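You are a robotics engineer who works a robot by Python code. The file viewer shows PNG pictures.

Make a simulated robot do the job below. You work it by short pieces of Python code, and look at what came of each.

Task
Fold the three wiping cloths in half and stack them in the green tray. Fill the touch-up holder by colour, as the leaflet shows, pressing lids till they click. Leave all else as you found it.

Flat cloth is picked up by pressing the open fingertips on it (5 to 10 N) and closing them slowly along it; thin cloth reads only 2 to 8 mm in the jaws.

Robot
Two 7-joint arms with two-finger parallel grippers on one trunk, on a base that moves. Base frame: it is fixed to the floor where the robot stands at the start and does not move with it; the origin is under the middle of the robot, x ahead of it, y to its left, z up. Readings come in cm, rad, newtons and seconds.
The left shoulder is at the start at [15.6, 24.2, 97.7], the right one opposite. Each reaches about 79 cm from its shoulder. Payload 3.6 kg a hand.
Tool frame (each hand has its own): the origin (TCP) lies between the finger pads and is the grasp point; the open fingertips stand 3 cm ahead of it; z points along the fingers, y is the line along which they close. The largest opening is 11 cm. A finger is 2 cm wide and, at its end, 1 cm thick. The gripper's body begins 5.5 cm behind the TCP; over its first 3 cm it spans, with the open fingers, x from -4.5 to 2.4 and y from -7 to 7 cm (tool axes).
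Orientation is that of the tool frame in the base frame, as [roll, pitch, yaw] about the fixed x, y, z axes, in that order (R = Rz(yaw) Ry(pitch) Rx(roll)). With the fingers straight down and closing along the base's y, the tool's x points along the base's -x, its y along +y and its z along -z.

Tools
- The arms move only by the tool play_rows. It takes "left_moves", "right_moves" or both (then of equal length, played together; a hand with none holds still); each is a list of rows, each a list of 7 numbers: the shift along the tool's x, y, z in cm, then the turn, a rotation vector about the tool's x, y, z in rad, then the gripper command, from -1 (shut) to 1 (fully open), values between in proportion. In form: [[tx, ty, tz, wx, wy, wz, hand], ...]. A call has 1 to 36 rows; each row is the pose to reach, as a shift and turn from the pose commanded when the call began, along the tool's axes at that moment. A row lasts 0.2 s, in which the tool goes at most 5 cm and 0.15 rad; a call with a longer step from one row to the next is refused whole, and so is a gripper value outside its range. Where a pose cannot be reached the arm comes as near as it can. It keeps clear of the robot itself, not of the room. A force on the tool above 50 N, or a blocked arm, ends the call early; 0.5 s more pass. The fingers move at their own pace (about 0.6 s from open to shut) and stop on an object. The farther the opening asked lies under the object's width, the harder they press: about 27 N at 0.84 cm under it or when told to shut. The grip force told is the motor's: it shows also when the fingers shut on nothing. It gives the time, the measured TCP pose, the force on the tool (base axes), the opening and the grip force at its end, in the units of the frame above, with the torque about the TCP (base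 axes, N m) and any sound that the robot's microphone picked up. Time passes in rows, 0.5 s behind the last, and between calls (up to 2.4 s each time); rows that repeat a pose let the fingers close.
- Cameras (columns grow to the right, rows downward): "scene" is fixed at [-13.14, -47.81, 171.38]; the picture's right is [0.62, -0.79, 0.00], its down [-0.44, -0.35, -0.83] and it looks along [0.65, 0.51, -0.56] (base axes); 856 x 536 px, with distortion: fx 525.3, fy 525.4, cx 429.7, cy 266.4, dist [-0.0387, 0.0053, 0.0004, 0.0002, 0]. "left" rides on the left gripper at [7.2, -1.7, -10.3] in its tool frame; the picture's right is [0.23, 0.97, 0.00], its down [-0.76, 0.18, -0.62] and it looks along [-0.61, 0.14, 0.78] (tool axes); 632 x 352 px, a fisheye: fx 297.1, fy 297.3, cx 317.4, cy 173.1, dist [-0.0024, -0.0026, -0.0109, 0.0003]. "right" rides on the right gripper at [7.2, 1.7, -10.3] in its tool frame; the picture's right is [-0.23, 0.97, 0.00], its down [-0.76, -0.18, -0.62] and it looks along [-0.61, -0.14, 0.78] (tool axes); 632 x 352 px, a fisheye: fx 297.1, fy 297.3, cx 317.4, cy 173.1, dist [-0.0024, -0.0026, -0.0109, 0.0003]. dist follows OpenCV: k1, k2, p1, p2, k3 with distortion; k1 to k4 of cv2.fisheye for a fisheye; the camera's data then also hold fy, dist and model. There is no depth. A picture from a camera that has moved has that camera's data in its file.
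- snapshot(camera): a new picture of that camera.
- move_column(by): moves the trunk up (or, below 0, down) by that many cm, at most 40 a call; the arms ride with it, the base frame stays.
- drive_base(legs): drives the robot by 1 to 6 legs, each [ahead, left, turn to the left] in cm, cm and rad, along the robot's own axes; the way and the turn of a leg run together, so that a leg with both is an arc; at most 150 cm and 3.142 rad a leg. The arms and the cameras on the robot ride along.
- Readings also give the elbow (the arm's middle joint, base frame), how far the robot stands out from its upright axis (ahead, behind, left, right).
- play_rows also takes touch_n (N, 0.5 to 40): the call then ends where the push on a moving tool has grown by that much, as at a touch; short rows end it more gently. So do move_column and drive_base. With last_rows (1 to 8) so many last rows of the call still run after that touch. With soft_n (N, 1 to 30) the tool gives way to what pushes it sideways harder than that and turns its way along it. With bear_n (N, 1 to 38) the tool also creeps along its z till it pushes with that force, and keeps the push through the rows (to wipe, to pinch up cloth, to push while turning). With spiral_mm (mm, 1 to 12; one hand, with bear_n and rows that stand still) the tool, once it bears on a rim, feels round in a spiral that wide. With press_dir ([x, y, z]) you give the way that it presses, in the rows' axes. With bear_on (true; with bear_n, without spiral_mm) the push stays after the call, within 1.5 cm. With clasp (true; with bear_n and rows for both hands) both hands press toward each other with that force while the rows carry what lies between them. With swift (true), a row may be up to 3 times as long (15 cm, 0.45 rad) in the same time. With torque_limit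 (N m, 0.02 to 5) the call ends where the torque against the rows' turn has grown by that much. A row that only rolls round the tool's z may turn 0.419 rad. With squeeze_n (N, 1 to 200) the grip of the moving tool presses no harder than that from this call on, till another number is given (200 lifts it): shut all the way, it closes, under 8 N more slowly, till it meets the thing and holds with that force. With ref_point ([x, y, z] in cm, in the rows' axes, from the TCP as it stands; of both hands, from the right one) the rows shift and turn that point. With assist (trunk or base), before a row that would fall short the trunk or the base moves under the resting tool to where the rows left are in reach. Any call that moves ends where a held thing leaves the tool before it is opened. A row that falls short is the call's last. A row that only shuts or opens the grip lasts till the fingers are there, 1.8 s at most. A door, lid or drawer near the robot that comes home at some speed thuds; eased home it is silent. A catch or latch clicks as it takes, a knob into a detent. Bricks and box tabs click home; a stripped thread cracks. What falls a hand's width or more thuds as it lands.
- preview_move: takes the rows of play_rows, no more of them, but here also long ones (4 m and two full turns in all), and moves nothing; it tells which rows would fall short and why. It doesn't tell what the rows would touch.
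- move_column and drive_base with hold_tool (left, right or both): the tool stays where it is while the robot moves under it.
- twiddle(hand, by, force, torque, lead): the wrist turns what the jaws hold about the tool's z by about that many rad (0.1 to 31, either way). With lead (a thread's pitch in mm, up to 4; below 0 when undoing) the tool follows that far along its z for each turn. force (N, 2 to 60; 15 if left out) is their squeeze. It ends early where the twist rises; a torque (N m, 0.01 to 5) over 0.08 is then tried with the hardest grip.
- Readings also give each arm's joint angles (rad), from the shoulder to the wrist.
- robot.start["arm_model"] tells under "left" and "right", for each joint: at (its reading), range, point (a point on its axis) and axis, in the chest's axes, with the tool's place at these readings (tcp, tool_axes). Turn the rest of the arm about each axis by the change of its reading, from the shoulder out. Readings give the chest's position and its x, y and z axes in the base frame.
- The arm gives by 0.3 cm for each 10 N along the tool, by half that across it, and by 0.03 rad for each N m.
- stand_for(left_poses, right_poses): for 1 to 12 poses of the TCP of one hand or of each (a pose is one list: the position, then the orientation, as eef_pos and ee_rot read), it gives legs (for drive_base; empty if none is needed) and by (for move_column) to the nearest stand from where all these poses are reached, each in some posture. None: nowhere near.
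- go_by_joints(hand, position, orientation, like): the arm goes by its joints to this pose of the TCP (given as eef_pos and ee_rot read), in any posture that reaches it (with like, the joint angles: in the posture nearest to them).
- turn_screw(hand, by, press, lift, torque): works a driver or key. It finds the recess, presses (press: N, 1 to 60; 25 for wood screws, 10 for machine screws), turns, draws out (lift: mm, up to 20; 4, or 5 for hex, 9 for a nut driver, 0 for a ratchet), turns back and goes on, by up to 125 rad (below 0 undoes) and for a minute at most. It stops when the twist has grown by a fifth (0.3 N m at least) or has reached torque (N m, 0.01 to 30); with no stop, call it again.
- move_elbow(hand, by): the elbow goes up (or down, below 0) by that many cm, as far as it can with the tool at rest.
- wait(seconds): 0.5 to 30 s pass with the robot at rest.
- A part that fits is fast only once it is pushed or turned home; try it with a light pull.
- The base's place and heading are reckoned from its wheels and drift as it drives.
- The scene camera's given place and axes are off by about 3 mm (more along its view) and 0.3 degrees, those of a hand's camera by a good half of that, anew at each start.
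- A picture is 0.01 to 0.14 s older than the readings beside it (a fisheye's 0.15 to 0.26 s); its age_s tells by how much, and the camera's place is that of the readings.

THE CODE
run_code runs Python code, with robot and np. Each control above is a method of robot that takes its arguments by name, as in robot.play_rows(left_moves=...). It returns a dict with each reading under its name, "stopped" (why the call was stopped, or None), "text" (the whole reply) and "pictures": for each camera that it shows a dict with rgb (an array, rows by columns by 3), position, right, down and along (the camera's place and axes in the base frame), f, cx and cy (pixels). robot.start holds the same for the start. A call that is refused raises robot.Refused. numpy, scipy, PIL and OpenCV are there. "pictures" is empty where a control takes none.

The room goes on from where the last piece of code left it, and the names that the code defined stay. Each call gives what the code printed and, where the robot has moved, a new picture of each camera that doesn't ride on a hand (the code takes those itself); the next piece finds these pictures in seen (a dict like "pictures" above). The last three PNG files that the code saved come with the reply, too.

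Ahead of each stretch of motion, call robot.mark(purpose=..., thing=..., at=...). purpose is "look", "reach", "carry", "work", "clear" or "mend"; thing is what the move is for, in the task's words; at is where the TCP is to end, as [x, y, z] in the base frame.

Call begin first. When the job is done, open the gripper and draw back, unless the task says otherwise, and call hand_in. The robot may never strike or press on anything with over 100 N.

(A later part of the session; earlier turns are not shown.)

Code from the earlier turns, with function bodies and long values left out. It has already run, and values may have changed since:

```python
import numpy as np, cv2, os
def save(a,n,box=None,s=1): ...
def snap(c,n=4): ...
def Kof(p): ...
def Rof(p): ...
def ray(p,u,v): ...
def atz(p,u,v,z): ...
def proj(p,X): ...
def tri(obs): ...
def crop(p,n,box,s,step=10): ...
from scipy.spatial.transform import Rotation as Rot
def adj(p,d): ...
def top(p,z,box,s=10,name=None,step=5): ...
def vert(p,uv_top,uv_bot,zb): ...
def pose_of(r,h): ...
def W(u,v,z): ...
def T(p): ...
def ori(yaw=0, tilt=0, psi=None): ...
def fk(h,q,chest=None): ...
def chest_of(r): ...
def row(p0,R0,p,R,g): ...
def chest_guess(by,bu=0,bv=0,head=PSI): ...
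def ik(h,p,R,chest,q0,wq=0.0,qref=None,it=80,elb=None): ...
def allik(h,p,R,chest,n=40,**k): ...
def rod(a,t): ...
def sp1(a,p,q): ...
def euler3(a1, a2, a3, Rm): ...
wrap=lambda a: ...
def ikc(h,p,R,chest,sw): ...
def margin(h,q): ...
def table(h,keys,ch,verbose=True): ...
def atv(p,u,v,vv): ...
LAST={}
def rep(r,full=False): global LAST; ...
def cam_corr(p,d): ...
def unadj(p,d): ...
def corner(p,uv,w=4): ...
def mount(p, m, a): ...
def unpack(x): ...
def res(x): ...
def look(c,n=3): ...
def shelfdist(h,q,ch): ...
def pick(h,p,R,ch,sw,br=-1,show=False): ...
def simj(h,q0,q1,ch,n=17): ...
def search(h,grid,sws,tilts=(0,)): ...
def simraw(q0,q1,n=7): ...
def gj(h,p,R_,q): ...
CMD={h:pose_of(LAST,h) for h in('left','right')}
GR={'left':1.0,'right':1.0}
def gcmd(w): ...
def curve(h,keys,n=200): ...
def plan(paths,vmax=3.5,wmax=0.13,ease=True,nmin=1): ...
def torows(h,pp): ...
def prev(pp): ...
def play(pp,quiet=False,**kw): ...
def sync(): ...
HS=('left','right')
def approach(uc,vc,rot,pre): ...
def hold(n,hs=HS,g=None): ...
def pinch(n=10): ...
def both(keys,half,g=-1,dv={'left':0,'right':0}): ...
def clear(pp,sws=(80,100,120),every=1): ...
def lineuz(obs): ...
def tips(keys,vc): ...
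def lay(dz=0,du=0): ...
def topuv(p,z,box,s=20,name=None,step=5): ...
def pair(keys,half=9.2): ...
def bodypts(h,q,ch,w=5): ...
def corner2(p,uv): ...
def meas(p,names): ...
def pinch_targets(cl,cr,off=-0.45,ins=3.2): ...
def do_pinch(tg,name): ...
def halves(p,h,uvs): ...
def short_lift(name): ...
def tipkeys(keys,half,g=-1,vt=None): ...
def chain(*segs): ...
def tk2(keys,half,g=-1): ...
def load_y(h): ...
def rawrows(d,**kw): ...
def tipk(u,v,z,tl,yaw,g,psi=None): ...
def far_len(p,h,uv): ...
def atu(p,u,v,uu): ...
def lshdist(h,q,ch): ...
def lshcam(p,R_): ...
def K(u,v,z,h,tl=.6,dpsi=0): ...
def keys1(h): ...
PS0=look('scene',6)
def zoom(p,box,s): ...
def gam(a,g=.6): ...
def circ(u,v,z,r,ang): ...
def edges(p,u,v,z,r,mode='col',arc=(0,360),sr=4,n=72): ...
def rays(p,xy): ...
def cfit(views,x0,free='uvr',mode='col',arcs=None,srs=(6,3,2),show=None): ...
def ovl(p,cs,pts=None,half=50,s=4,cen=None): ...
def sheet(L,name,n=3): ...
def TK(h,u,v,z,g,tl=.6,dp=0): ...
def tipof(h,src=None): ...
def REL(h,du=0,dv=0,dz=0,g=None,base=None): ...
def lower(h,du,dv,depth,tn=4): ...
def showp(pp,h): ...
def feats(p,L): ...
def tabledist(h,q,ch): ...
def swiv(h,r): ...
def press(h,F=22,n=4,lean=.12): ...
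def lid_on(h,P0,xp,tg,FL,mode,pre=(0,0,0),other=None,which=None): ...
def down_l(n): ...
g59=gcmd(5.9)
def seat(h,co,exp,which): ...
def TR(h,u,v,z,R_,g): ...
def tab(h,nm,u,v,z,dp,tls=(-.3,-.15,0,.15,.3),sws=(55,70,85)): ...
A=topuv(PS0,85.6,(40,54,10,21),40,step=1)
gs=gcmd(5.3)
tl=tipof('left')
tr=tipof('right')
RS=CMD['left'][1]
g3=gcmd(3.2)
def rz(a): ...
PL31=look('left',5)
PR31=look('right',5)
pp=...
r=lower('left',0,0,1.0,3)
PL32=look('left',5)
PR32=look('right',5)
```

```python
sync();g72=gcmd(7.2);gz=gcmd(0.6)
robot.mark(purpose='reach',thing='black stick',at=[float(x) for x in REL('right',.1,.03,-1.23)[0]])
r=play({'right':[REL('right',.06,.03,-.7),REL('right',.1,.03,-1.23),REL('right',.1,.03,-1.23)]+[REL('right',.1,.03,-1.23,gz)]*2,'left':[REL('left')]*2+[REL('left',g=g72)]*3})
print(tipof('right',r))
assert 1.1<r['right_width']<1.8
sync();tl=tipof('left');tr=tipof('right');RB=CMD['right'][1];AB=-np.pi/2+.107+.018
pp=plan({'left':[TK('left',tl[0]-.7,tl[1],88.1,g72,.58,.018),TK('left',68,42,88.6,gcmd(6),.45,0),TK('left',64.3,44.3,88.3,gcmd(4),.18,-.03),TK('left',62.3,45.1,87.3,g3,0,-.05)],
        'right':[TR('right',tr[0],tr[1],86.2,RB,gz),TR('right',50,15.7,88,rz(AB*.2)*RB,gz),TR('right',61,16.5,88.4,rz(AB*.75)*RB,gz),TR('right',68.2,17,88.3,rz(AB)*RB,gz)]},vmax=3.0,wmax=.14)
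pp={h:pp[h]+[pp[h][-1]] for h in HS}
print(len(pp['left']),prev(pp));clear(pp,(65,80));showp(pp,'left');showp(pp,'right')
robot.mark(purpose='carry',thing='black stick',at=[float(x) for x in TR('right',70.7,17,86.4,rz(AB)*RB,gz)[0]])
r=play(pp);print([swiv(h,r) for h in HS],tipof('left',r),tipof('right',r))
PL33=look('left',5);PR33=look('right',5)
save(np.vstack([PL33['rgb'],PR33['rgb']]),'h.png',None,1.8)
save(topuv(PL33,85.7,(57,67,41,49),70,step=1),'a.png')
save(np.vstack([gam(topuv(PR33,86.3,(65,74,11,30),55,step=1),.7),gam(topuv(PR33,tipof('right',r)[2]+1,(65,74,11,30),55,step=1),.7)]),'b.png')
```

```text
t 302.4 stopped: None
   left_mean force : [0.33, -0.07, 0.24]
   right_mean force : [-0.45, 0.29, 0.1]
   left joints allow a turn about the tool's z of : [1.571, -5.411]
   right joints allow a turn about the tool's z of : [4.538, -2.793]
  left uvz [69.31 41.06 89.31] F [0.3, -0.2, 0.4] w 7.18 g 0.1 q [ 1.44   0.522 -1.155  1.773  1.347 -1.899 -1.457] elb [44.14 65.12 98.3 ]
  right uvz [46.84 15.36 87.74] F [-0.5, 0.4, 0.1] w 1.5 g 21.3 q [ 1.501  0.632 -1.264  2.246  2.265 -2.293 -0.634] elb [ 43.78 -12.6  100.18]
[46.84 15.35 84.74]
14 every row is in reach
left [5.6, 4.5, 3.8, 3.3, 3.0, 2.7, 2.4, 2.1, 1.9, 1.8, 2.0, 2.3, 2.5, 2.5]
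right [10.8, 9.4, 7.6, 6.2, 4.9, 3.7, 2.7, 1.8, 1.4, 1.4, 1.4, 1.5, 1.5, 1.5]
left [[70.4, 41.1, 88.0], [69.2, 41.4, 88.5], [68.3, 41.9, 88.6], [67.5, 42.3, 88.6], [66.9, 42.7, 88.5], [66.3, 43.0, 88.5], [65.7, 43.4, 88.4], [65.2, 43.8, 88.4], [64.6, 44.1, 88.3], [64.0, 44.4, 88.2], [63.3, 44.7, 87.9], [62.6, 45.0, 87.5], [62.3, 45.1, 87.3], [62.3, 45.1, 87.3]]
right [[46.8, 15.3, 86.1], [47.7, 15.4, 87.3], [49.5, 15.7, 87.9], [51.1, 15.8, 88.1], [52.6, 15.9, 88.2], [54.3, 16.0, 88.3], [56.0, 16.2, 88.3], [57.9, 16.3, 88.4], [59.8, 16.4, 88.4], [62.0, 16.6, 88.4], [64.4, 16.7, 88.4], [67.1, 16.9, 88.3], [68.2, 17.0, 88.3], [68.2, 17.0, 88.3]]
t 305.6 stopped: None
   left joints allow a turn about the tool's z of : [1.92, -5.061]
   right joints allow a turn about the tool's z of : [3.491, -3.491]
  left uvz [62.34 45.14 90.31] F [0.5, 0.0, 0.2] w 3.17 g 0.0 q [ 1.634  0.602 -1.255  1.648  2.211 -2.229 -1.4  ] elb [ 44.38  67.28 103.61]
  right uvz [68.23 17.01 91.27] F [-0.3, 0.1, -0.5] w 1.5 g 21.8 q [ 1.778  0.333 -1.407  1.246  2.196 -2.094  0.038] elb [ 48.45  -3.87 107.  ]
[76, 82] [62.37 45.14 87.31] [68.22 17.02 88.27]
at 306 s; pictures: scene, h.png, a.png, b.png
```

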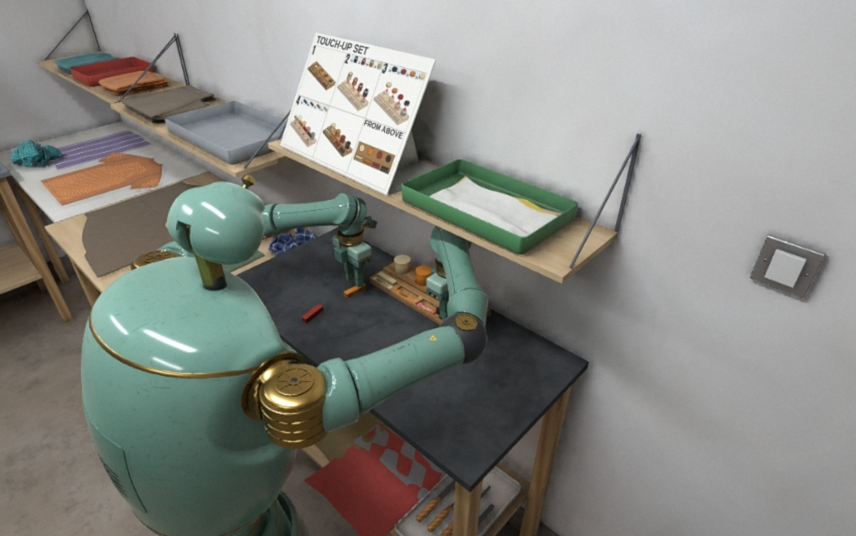

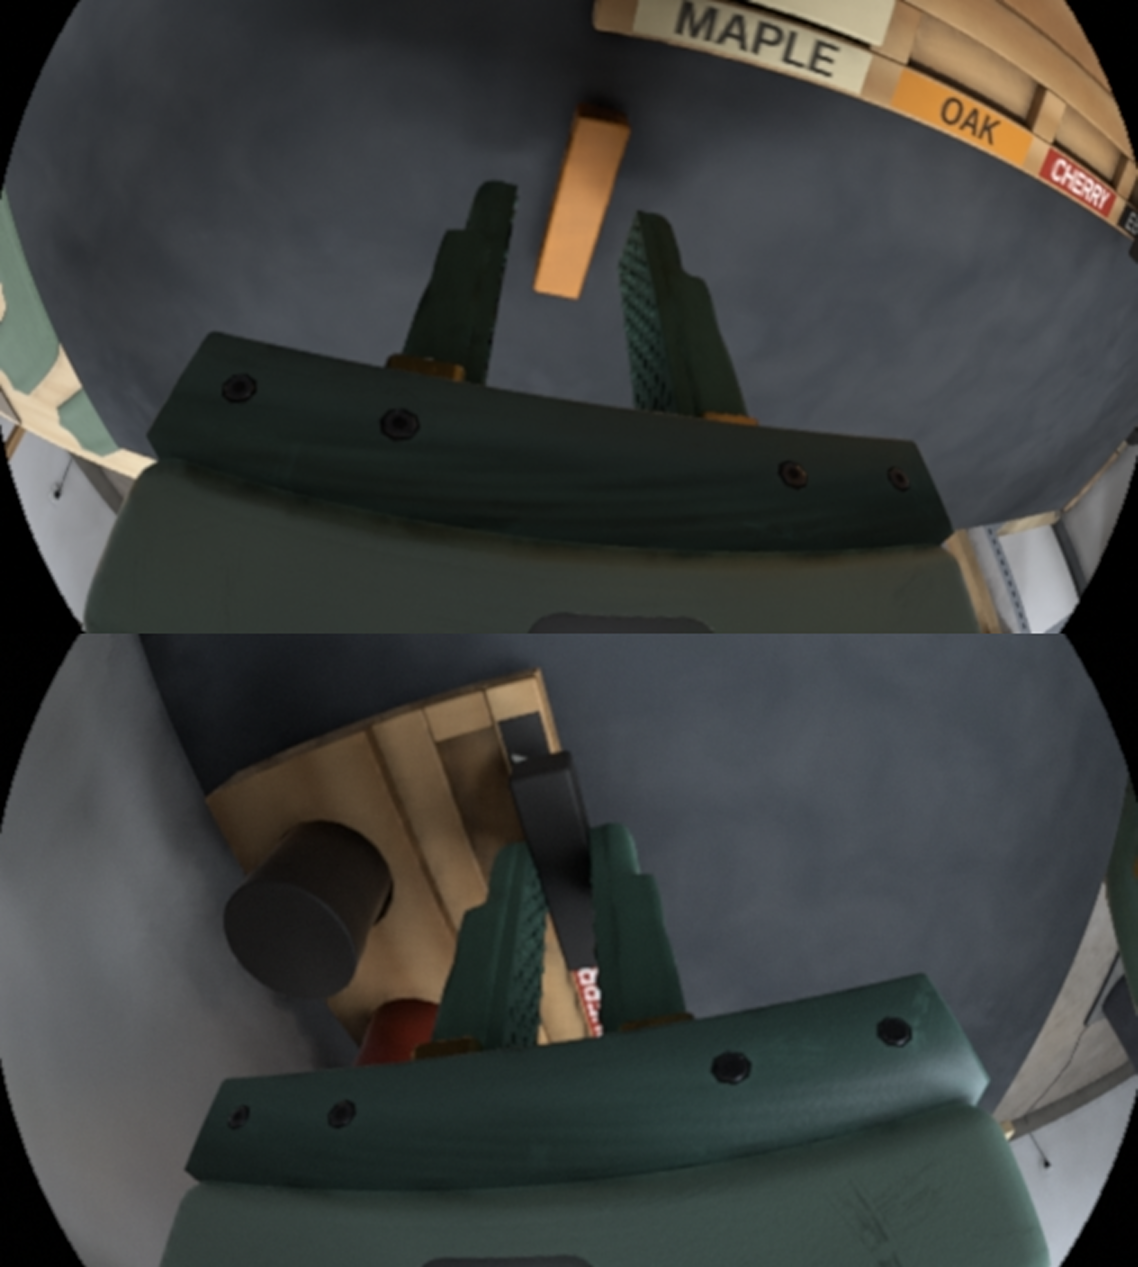

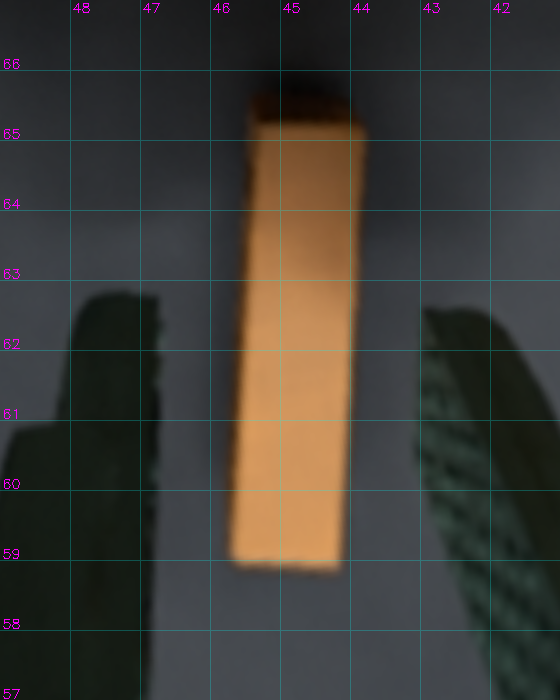

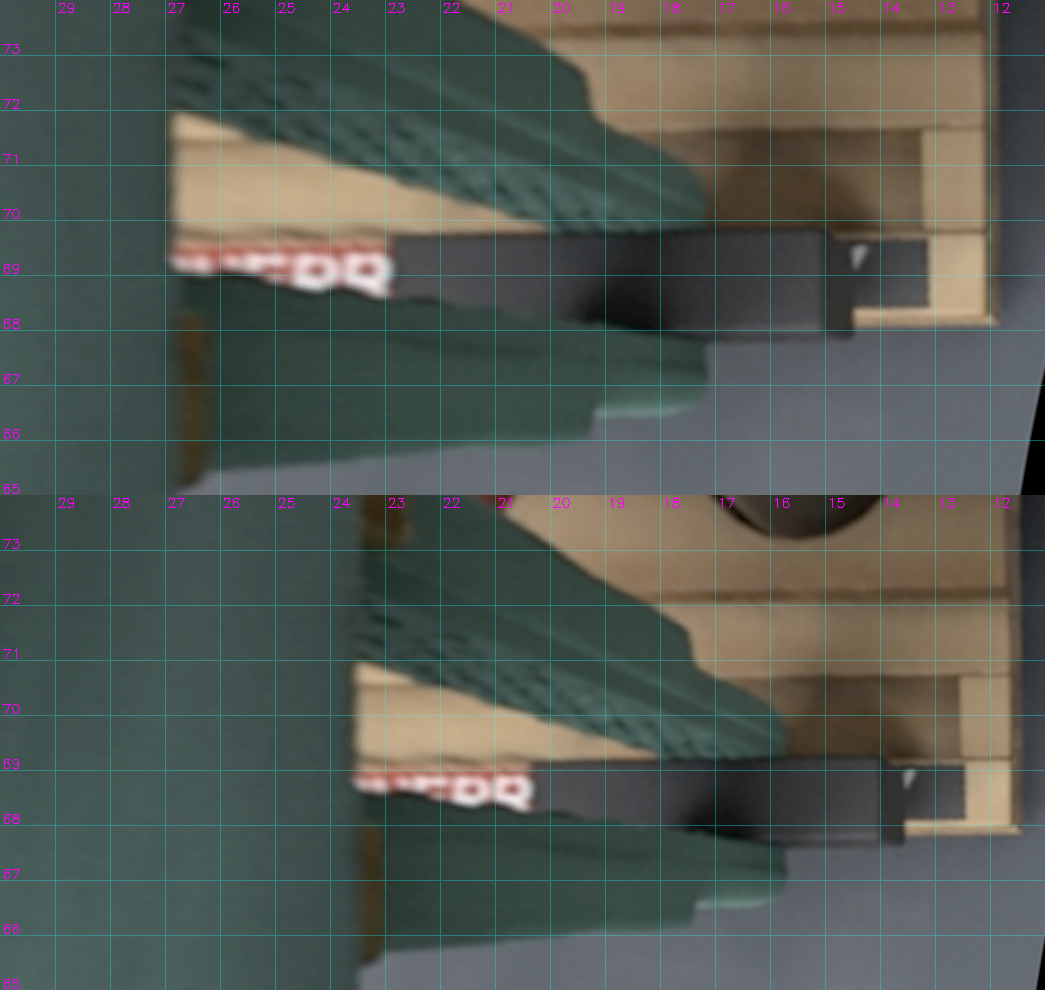

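```python
lk=cfit([PR33],(76.8,16.7,90.2,2.3),'uvz','col',srs=(8,4,2));print('black lid',lk,T(PR33['position']),T(PL33['position']))
zs=lk[0][2]-4.0;c=T(PR33['position']);k=(c[2]-zs)/(c[2]-86.3)
us=c[0]+(70.74-c[0])*k;vs=c[1]+(13.25-c[1])*k+3.39;print(zs,us,vs)
if not(85.7<zs<86.8): zs,us,vs=86.3,70.74,16.64
du,dv=us-68.49,vs-17.26;print(du,dv)
sync();zb=tipof('right')[2]-.65
pp=plan({'right':[REL('right',du*.7,dv*.7,-.3),REL('right',du,dv,zs+.6-zb)],'left':[TK('left',62.15,44.9,86.2,g3,0,-.05),TK('left',62.07,44.85,85.0,g3,0,-.05)]},vmax=1.2)
r=play(pp)
r=lower('right',0,0,1.25,3)
PL34=look('left',5);PR34=look('right',5);print(tipof('left',r))
save(np.vstack([PL34['rgb'],PR34['rgb']]),'h.png',None,1.8)
save(topuv(PL34,85.7,(57,67,41,49),70,step=1),'a.png')
save(gam(topuv(PR34,zs,(66,75,10,24),70,step=1),.6),'b.png')
```

```text
black lid (array([77.057, 16.726, 90.214,  2.3  ]), 62, 66) [ 66.8    9.69 101.64] [ 69.69  46.36 100.52]
86.214 70.76208865710561 16.659958279009125
2.2720886571056127 -0.6000417209908768
t 307.0 stopped: None
   left joints allow a turn about the tool's z of : [1.92, -5.061]
   right joints allow a turn about the tool's z of : [3.491, -3.316]
  left uvz [62.03 44.83 88.01] F [0.3, -0.5, 0.3] w 3.17 g 0.1 q [ 1.58   0.597 -1.251  1.653  2.154 -2.196 -1.419] elb [ 44.16  67.14 102.21]
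  right uvz [70.51 16.36 90.45] F [-0.3, 0.0, -0.2] w 1.5 g 21.6 q [ 1.759  0.286 -1.384  1.107  2.147 -2.086 -0.068] elb [ 48.69  -2.43 106.51]
t 308.8 stopped: stopped in row 6 (right hand): the force on the tool changed by as much as was asked; the commanded pose now lies on the row's line, as far along as the tool got
   right joints allow a turn about the tool's z of : [3.665, -3.142]
   stopped in row 6 (right hand) : the force on the tool changed by as much as was asked; the commanded pose now lies on the row's line, as far along as the tool got
  left uvz [62.02 44.82 88.01] F [0.3, -0.4, 0.0] w 3.17 g 0.2 q [ 1.58   0.597 -1.251  1.653  2.155 -2.196 -1.417] elb [ 44.16  67.14 102.21]
  right uvz [70.52 16.39 89.17] F [-0.6, 0.2, -0.3] w 1.5 g 21.6 q [ 1.735  0.286 -1.382  1.107  2.115 -2.061 -0.082] elb [ 48.6   -2.44 105.69]
sank 1.28 [70.52 16.4  86.17]
[62.01 44.81 85.01]
at 309 s; pictures: scene, h.png, a.png, b.png
```

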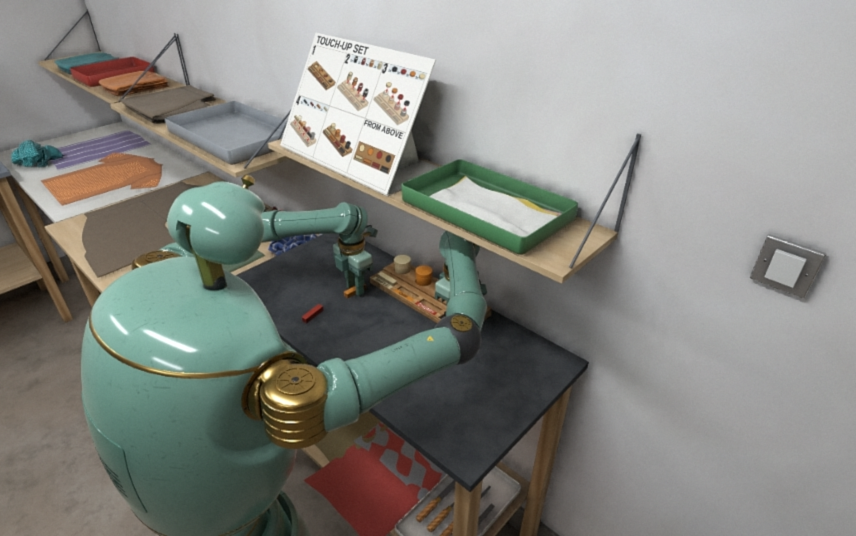

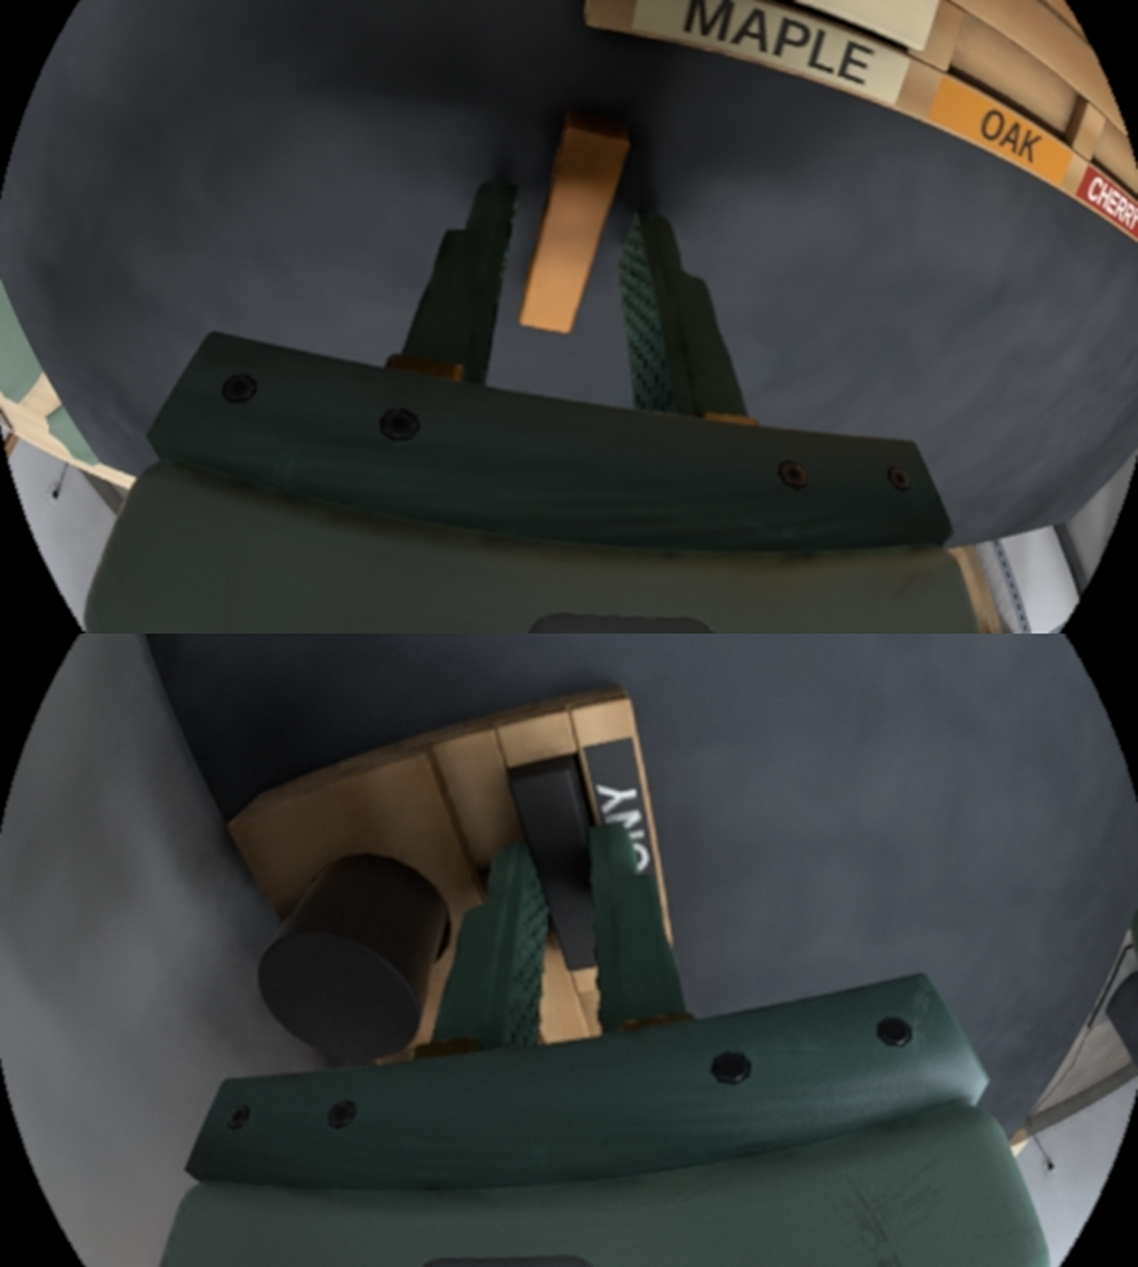

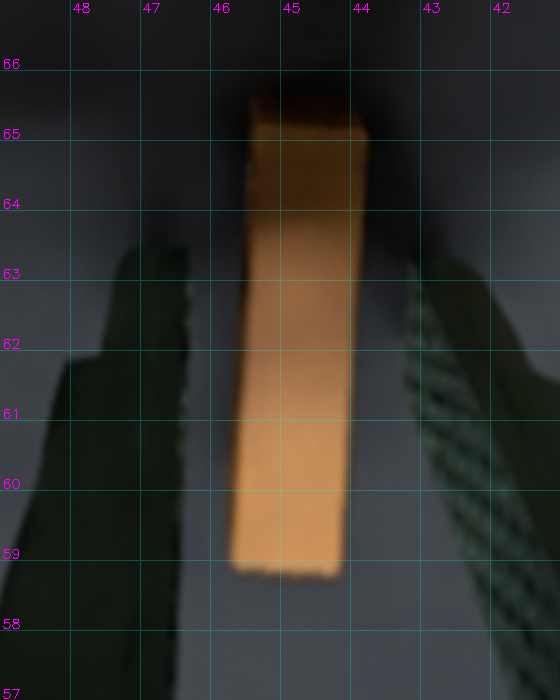

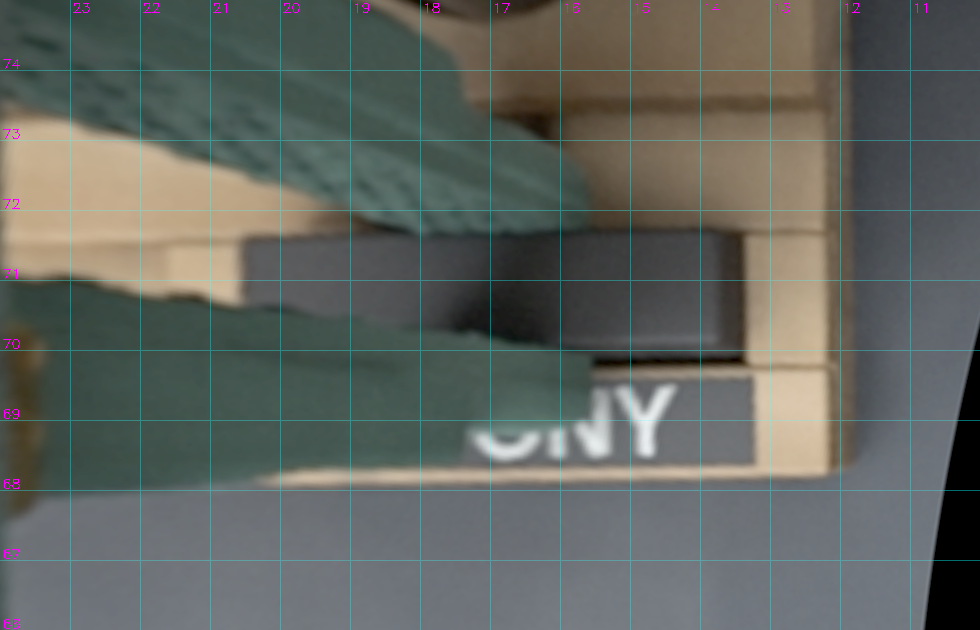

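```python
sync();g24=gcmd(2.4)
robot.mark(purpose='reach',thing='orange stick',at=[float(x) for x in CMD['left'][0]])
r=play({'left':[REL('left',g=gz)]*3,'right':[REL('right',g=g24)]*3})
assert 1.1<r['left_width']<1.8
sync();tl=tipof('left');tr=tipof('right');RB=CMD['left'][1];RR=CMD['right'][1];AB=np.pi/2+.05+.018
robot.mark(purpose='clear',thing='black stick',at=[float(x) for x in W(51,-3,95)])
pp=plan({'right':[TR('right',tr[0]-.1,tr[1],87.7,RR,g24),TR('right',65.5,13.5,88.3,RR,gcmd(3.2)),TR('right',55,3.5,88.8,RR,gcmd(8)),TR('right',51,-3,92,RR,1)],
        'left':[TR('left',tl[0],tl[1],86.5,RB,gz),TR('left',62.4,42.8,87.8,rz(AB*.2)*RB,gz),TR('left',64.8,36,88,rz(AB*.75)*RB,gz),TR('left',68,32.8,87.9,rz(AB)*RB,gz)]},vmax=3.0,wmax=.14)
pp={h:pp[h]+[pp[h][-1]] for h in HS}
print(len(pp['left']),prev(pp));clear(pp,(70,85));showp(pp,'left');showp(pp,'right')
robot.mark(purpose='carry',thing='orange stick',at=[float(x) for x in TR('left',70.5,32.8,86.1,rz(AB)*RB,gz)[0]])
r=play(pp);print([swiv(h,r) for h in HS],tipof('left',r),tipof('right',r))
PL35=look('left',5);PR35=look('right',5)
save(np.vstack([PL35['rgb'],PR35['rgb']]),'h.png',None,1.8)
save(np.vstack([gam(topuv(PL35,86.0,(65,74,24,42),60,step=1),.7),gam(topuv(PL35,tipof('left',r)[2]+.72,(65,74,24,42),60,step=1),.7)]),'b.png')
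print(T(PL35['position']),cfit([PL35],(76.3,41,90,2.3),'uvz','down',srs=(8,4,2)),cfit([PL35],(76.6,32.9,90,2.3),'uvz','rdown',srs=(8,4,2)))
```

```text
t 310.4 stopped: None
   left_mean force : [0.37, -0.41, 0.4]
   right_mean force : [-0.24, -0.4, 0.71]
   left joints allow a turn about the tool's z of : [1.92, -5.061]
   right joints allow a turn about the tool's z of : [3.665, -3.142]
  left uvz [61.99 44.83 88.02] F [0.6, -0.2, 0.2] w 1.49 g 25.8 q [ 1.58   0.597 -1.251  1.655  2.155 -2.196 -1.419] elb [ 44.16  67.14 102.21]
  right uvz [70.49 16.38 89.14] F [-0.5, -2.0, 2.0] w 2.4 g 0.1 q [ 1.735  0.286 -1.384  1.108  2.114 -2.061 -0.08 ] elb [ 48.6   -2.44 105.69]
15 every row is in reach
left [3.5, 2.5, 2.1, 2.0, 1.9, 1.9, 1.9, 1.8, 1.8, 1.8, 1.8, 1.8, 1.9, 1.9, 1.9]
right [2.2, 1.7, 1.6, 1.5, 1.4, 1.3, 1.3, 1.5, 2.0, 2.7, 3.3, 3.7, 4.1, 4.4, 4.4]
left [[62.0, 44.8, 86.3], [62.1, 44.4, 87.3], [62.3, 43.3, 87.7], [62.5, 42.4, 87.8], [62.8, 41.4, 87.9], [63.0, 40.5, 87.9], [63.4, 39.4, 88.0], [63.7, 38.4, 88.0], [64.2, 37.4, 88.0], [64.6, 36.3, 88.0], [65.3, 35.3, 88.0], [66.3, 34.2, 88.0], [67.5, 33.2, 87.9], [68.0, 32.8, 87.9], [68.0, 32.8, 87.9]]
right [[70.4, 16.4, 87.6], [69.1, 15.7, 88.1], [66.7, 14.3, 88.2], [64.7, 12.9, 88.3], [63.0, 11.6, 88.4], [61.4, 10.2, 88.5], [59.8, 8.8, 88.5], [58.3, 7.3, 88.6], [56.9, 5.7, 88.7], [55.4, 4.0, 88.8], [54.0, 2.2, 89.1], [52.7, 0.1, 90.2], [51.5, -2.1, 91.5], [51.0, -3.0, 92.0], [51.0, -3.0, 92.0]]
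t 313.7 stopped: None
   left joints allow a turn about the tool's z of : [3.491, -3.491]
   right joints allow a turn about the tool's z of : [3.316, -3.665]
  left uvz [67.99 32.83 90.92] F [0.3, 0.1, 0.0] w 1.49 g 26.4 q [ 1.873  0.18  -1.583  1.136  2.236 -1.922  0.016] elb [ 48.67  54.69 109.39]
  right uvz [50.96 -2.88 95.  ] F [-0.2, 0.0, -0.1] w 10.99 g 0.2 q [ 1.861  1.192 -1.398  2.135  2.443 -2.159  0.126] elb [ 32.27 -24.47 109.  ]
[92, 84] [68.   32.81 87.92] [50.96 -2.88 92.  ]
[ 66.27  40.12 101.01] (array([76.339, 40.992, 90.025,  2.3  ]), 61, 61) (array([76.534, 32.979, 90.228,  2.3  ]), 40, 45)
at 314 s; pictures: scene, h.png, b.png
```

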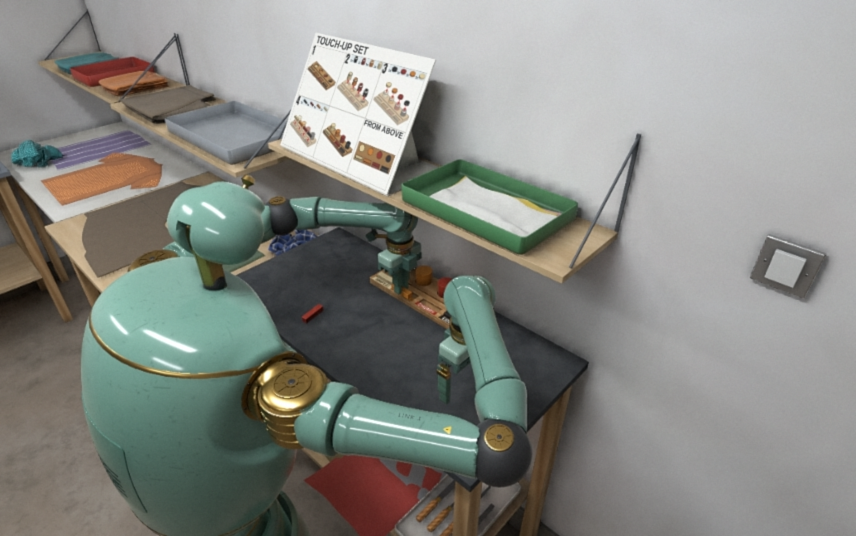

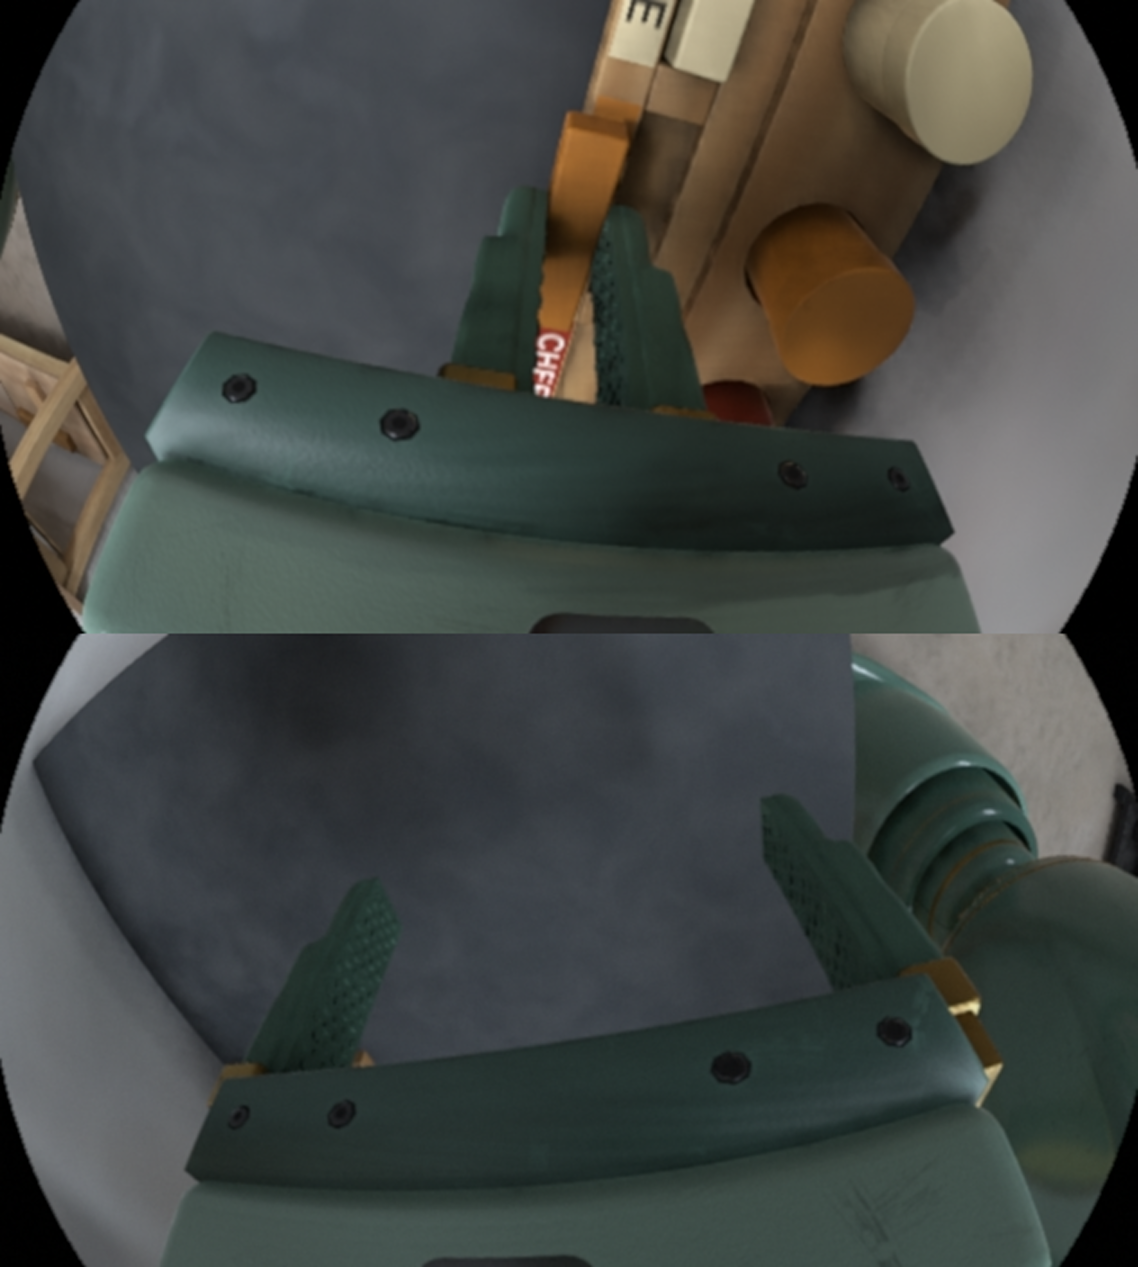

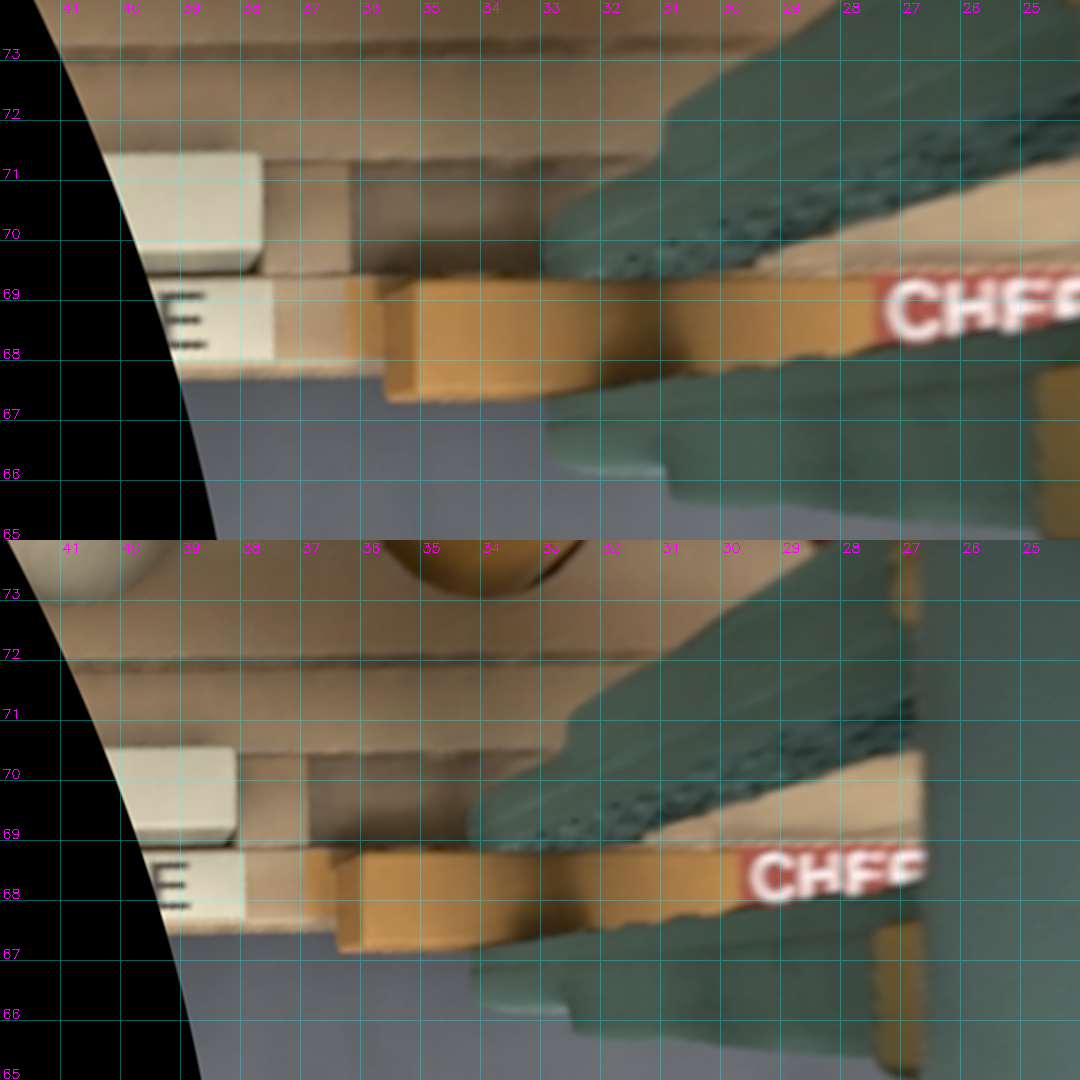

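```python
sync()
pp=plan({'left':[REL('left',1.7,-.05,-.25),REL('left',2.41,-.07,-.6)]},vmax=1.2)
r=play(pp)
r=lower('left',0,0,1.25,3)
PL36=look('left',5);print(tipof('left',r))
save(PL36['rgb'],'h.png',None,1.8)
save(gam(topuv(PL36,86.0,(66,75,26,40),70,step=1),.6),'b.png')
save(topuv(look('scene',6),85.7,(42,54,39,50),60,step=1),'a.png')
```

```text
t 315.0 stopped: None
   left joints allow a turn about the tool's z of : [3.142, -3.491]
  left uvz [70.37 32.69 90.25] F [0.2, -0.2, -0.6] w 1.49 g 26.4 q [ 1.85   0.103 -1.566  0.955  2.206 -1.93  -0.087] elb [ 48.9  52.3 108.7]
  right uvz [50.97 -2.86 94.98] F [-0.4, 0.0, -0.1] w 10.99 g 0.0 q [ 1.861  1.19  -1.398  2.133  2.443 -2.161  0.127] elb [ 32.35 -24.46 109.01]
  off left 0.62 0.002
t 316.5 stopped: stopped in row 5 (left hand): the force on the tool changed by as much as was asked; the commanded pose now lies on the row's line, as far along as the tool got
   left joints allow a turn about the tool's z of : [3.142, -3.491]
   stopped in row 5 (left hand) : the force on the tool changed by as much as was asked; the commanded pose now lies on the row's line, as far along as the tool got
  left uvz [70.37 32.75 89.22] F [0.3, -0.2, -0.2] w 1.49 g 26.6 q [ 1.831  0.106 -1.567  0.958  2.183 -1.911 -0.096] elb [ 48.87  52.41 108.09]
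  right uvz [50.97 -2.87 94.97] F [-0.2, 0.1, -0.1] w 10.99 g 0.1 q [ 1.861  1.19  -1.398  2.133  2.445 -2.161  0.127] elb [ 32.35 -24.46 109.01]
sank 1.03 [70.39 32.75 86.22]
[70.39 32.75 86.22]
at 316 s; pictures: scene, h.png, b.png, a.png
```

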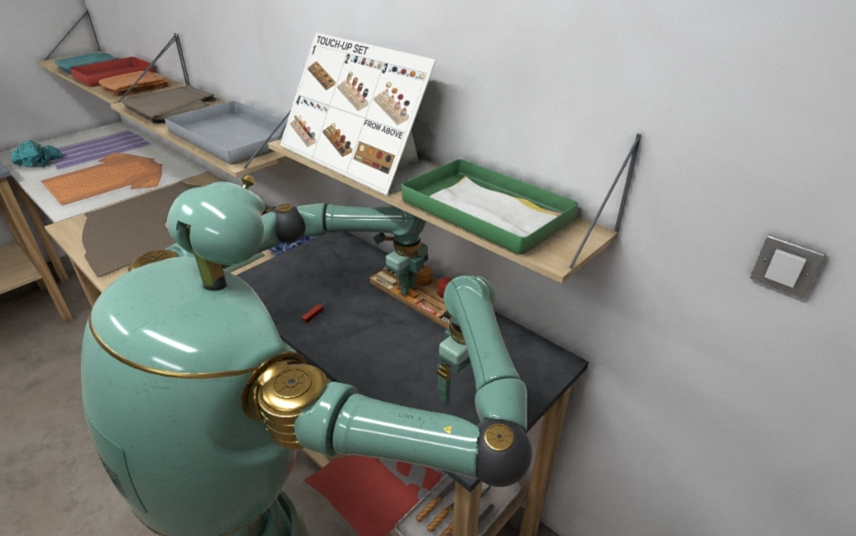

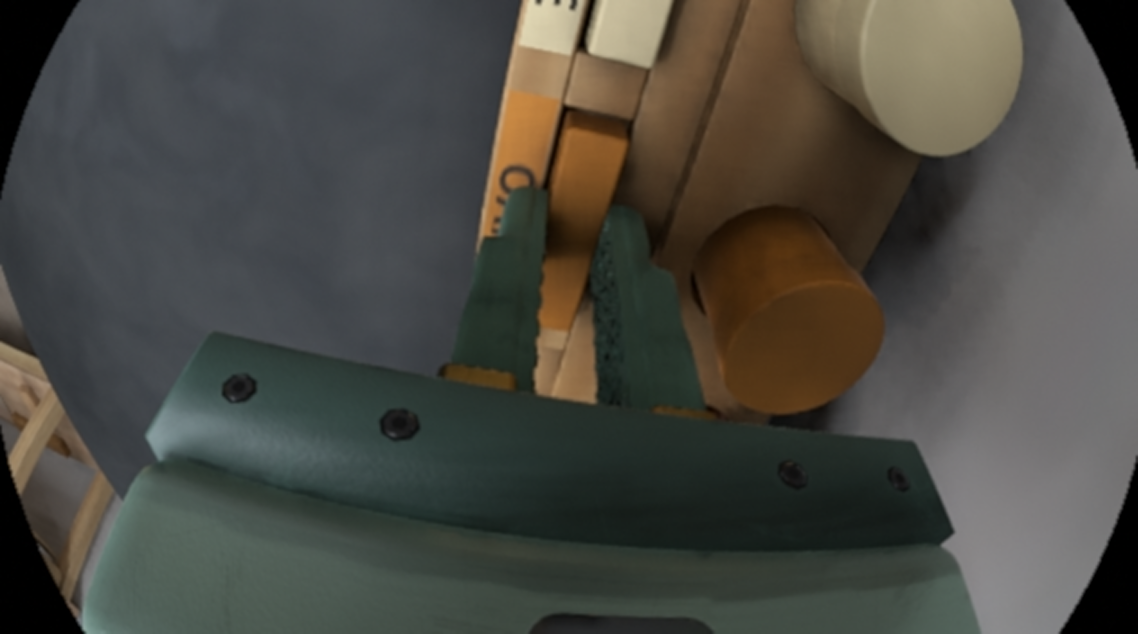

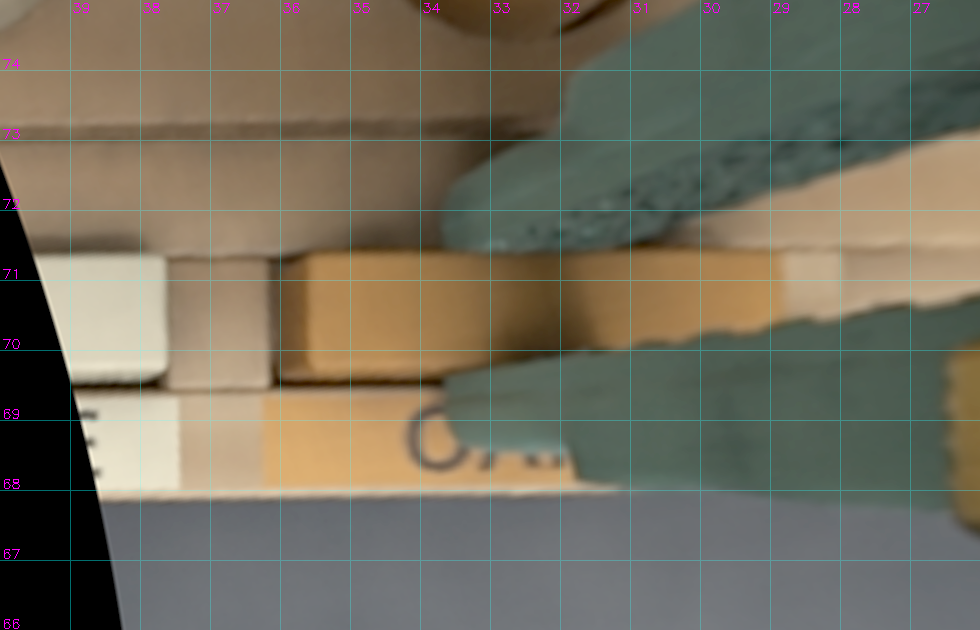

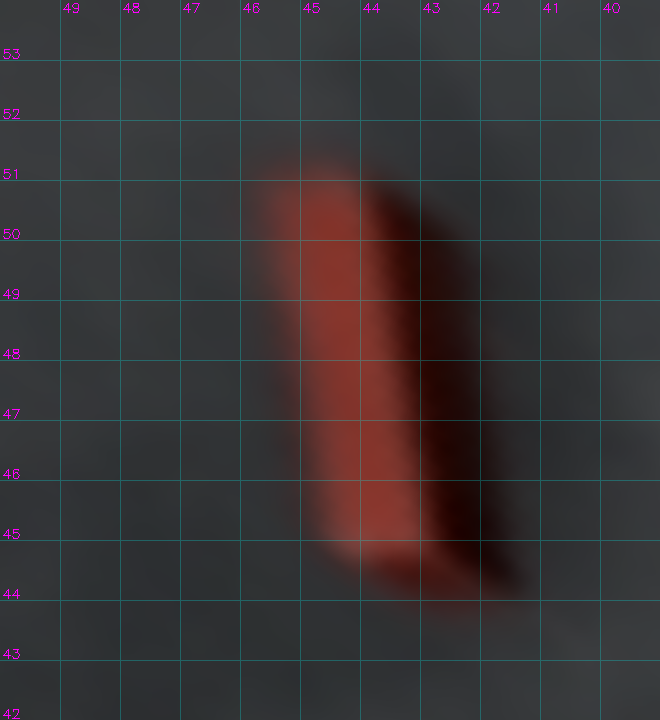

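```python
sync();tl=tipof('left');D0=np.pi/2+.018
robot.mark(purpose='clear',thing='orange stick',at=[float(x) for x in W(67,34,91)])
a=[REL('left',g=g24)];GR['left']=g24
pp=plan({'left':[TK('left',tl[0]-.05,tl[1],87.6,g24,0,D0),TK('left',66.5,34.6,88.1,g24,-.02,D0-.2),TK('left',56,41,88.2,g3,-.1,.65),TK('left',48,45.1,87.3,g3,-.15,.175)]},vmax=3.2,wmax=.14)
pp={'left':a+pp['left']+[pp['left'][-1]]}
ch=chest_of(LAST)
print(len(pp['left']),prev(pp));clear(pp,(85,100));showp(pp,'left')
print([min(float(lshdist('left',q,ch)) for sw in (80,95,105) for q in [pick('left',p,R_,ch,sw)] if q is not None) for p,R_,g in pp['left']])
robot.mark(purpose='reach',thing='red stick',at=[float(x) for x in TK('left',48,45.1,85,g3,-.15,.175)[0]])
r=play(pp);print(swiv('left',r),tipof('left',r))
PL37=look('left',5)
save(PL37['rgb'],'h.png',None,1.8)
save(gam(topuv(PL37,85.6,(43,53,41,49),80,step=1),.7),'a.png');print(T(PL37['position']))
```

```text
14 every row is in reach
left [3.6, 2.2, 1.8, 1.7, 1.7, 1.7, 1.7, 1.8, 2.2, 3.1, 4.4, 6.1, 6.8, 6.8]
left [[70.4, 32.8, 86.2], [70.3, 32.8, 87.6], [67.9, 33.9, 88.0], [65.5, 35.2, 88.1], [63.4, 36.4, 88.2], [61.5, 37.6, 88.2], [59.7, 38.7, 88.2], [57.9, 39.9, 88.2], [55.9, 41.1, 88.2], [53.6, 42.3, 88.1], [51.4, 43.5, 87.8], [49.0, 44.6, 87.5], [48.0, 45.1, 87.3], [48.0, 45.1, 87.3]]
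[24.8, 24.8, 21.3, 18.3, 16.2, 14.4, 12.9, 11.7, 10.8, 10.3, 10.1, 10.3, 10.4, 10.4]
t 319.9 stopped: None
   left joints allow a turn about the tool's z of : [2.618, -4.712]
  left uvz [48.42 45.08 90.31] F [0.1, -0.4, 0.2] w 3.09 g 0.0 q [ 1.686  0.806 -1.367  2.133  2.428 -2.128 -0.902] elb [ 40.89  72.49 105.31]
  right uvz [50.97 -2.86 94.98] F [-0.3, 0.1, 0.0] w 10.99 g 0.1 q [ 1.861  1.19  -1.398  2.133  2.445 -2.161  0.127] elb [ 32.35 -24.46 109.01]
82 [47.97 44.99 87.34]
[56.8  48.2  99.26]
at 320 s; pictures: scene, h.png, a.png
```

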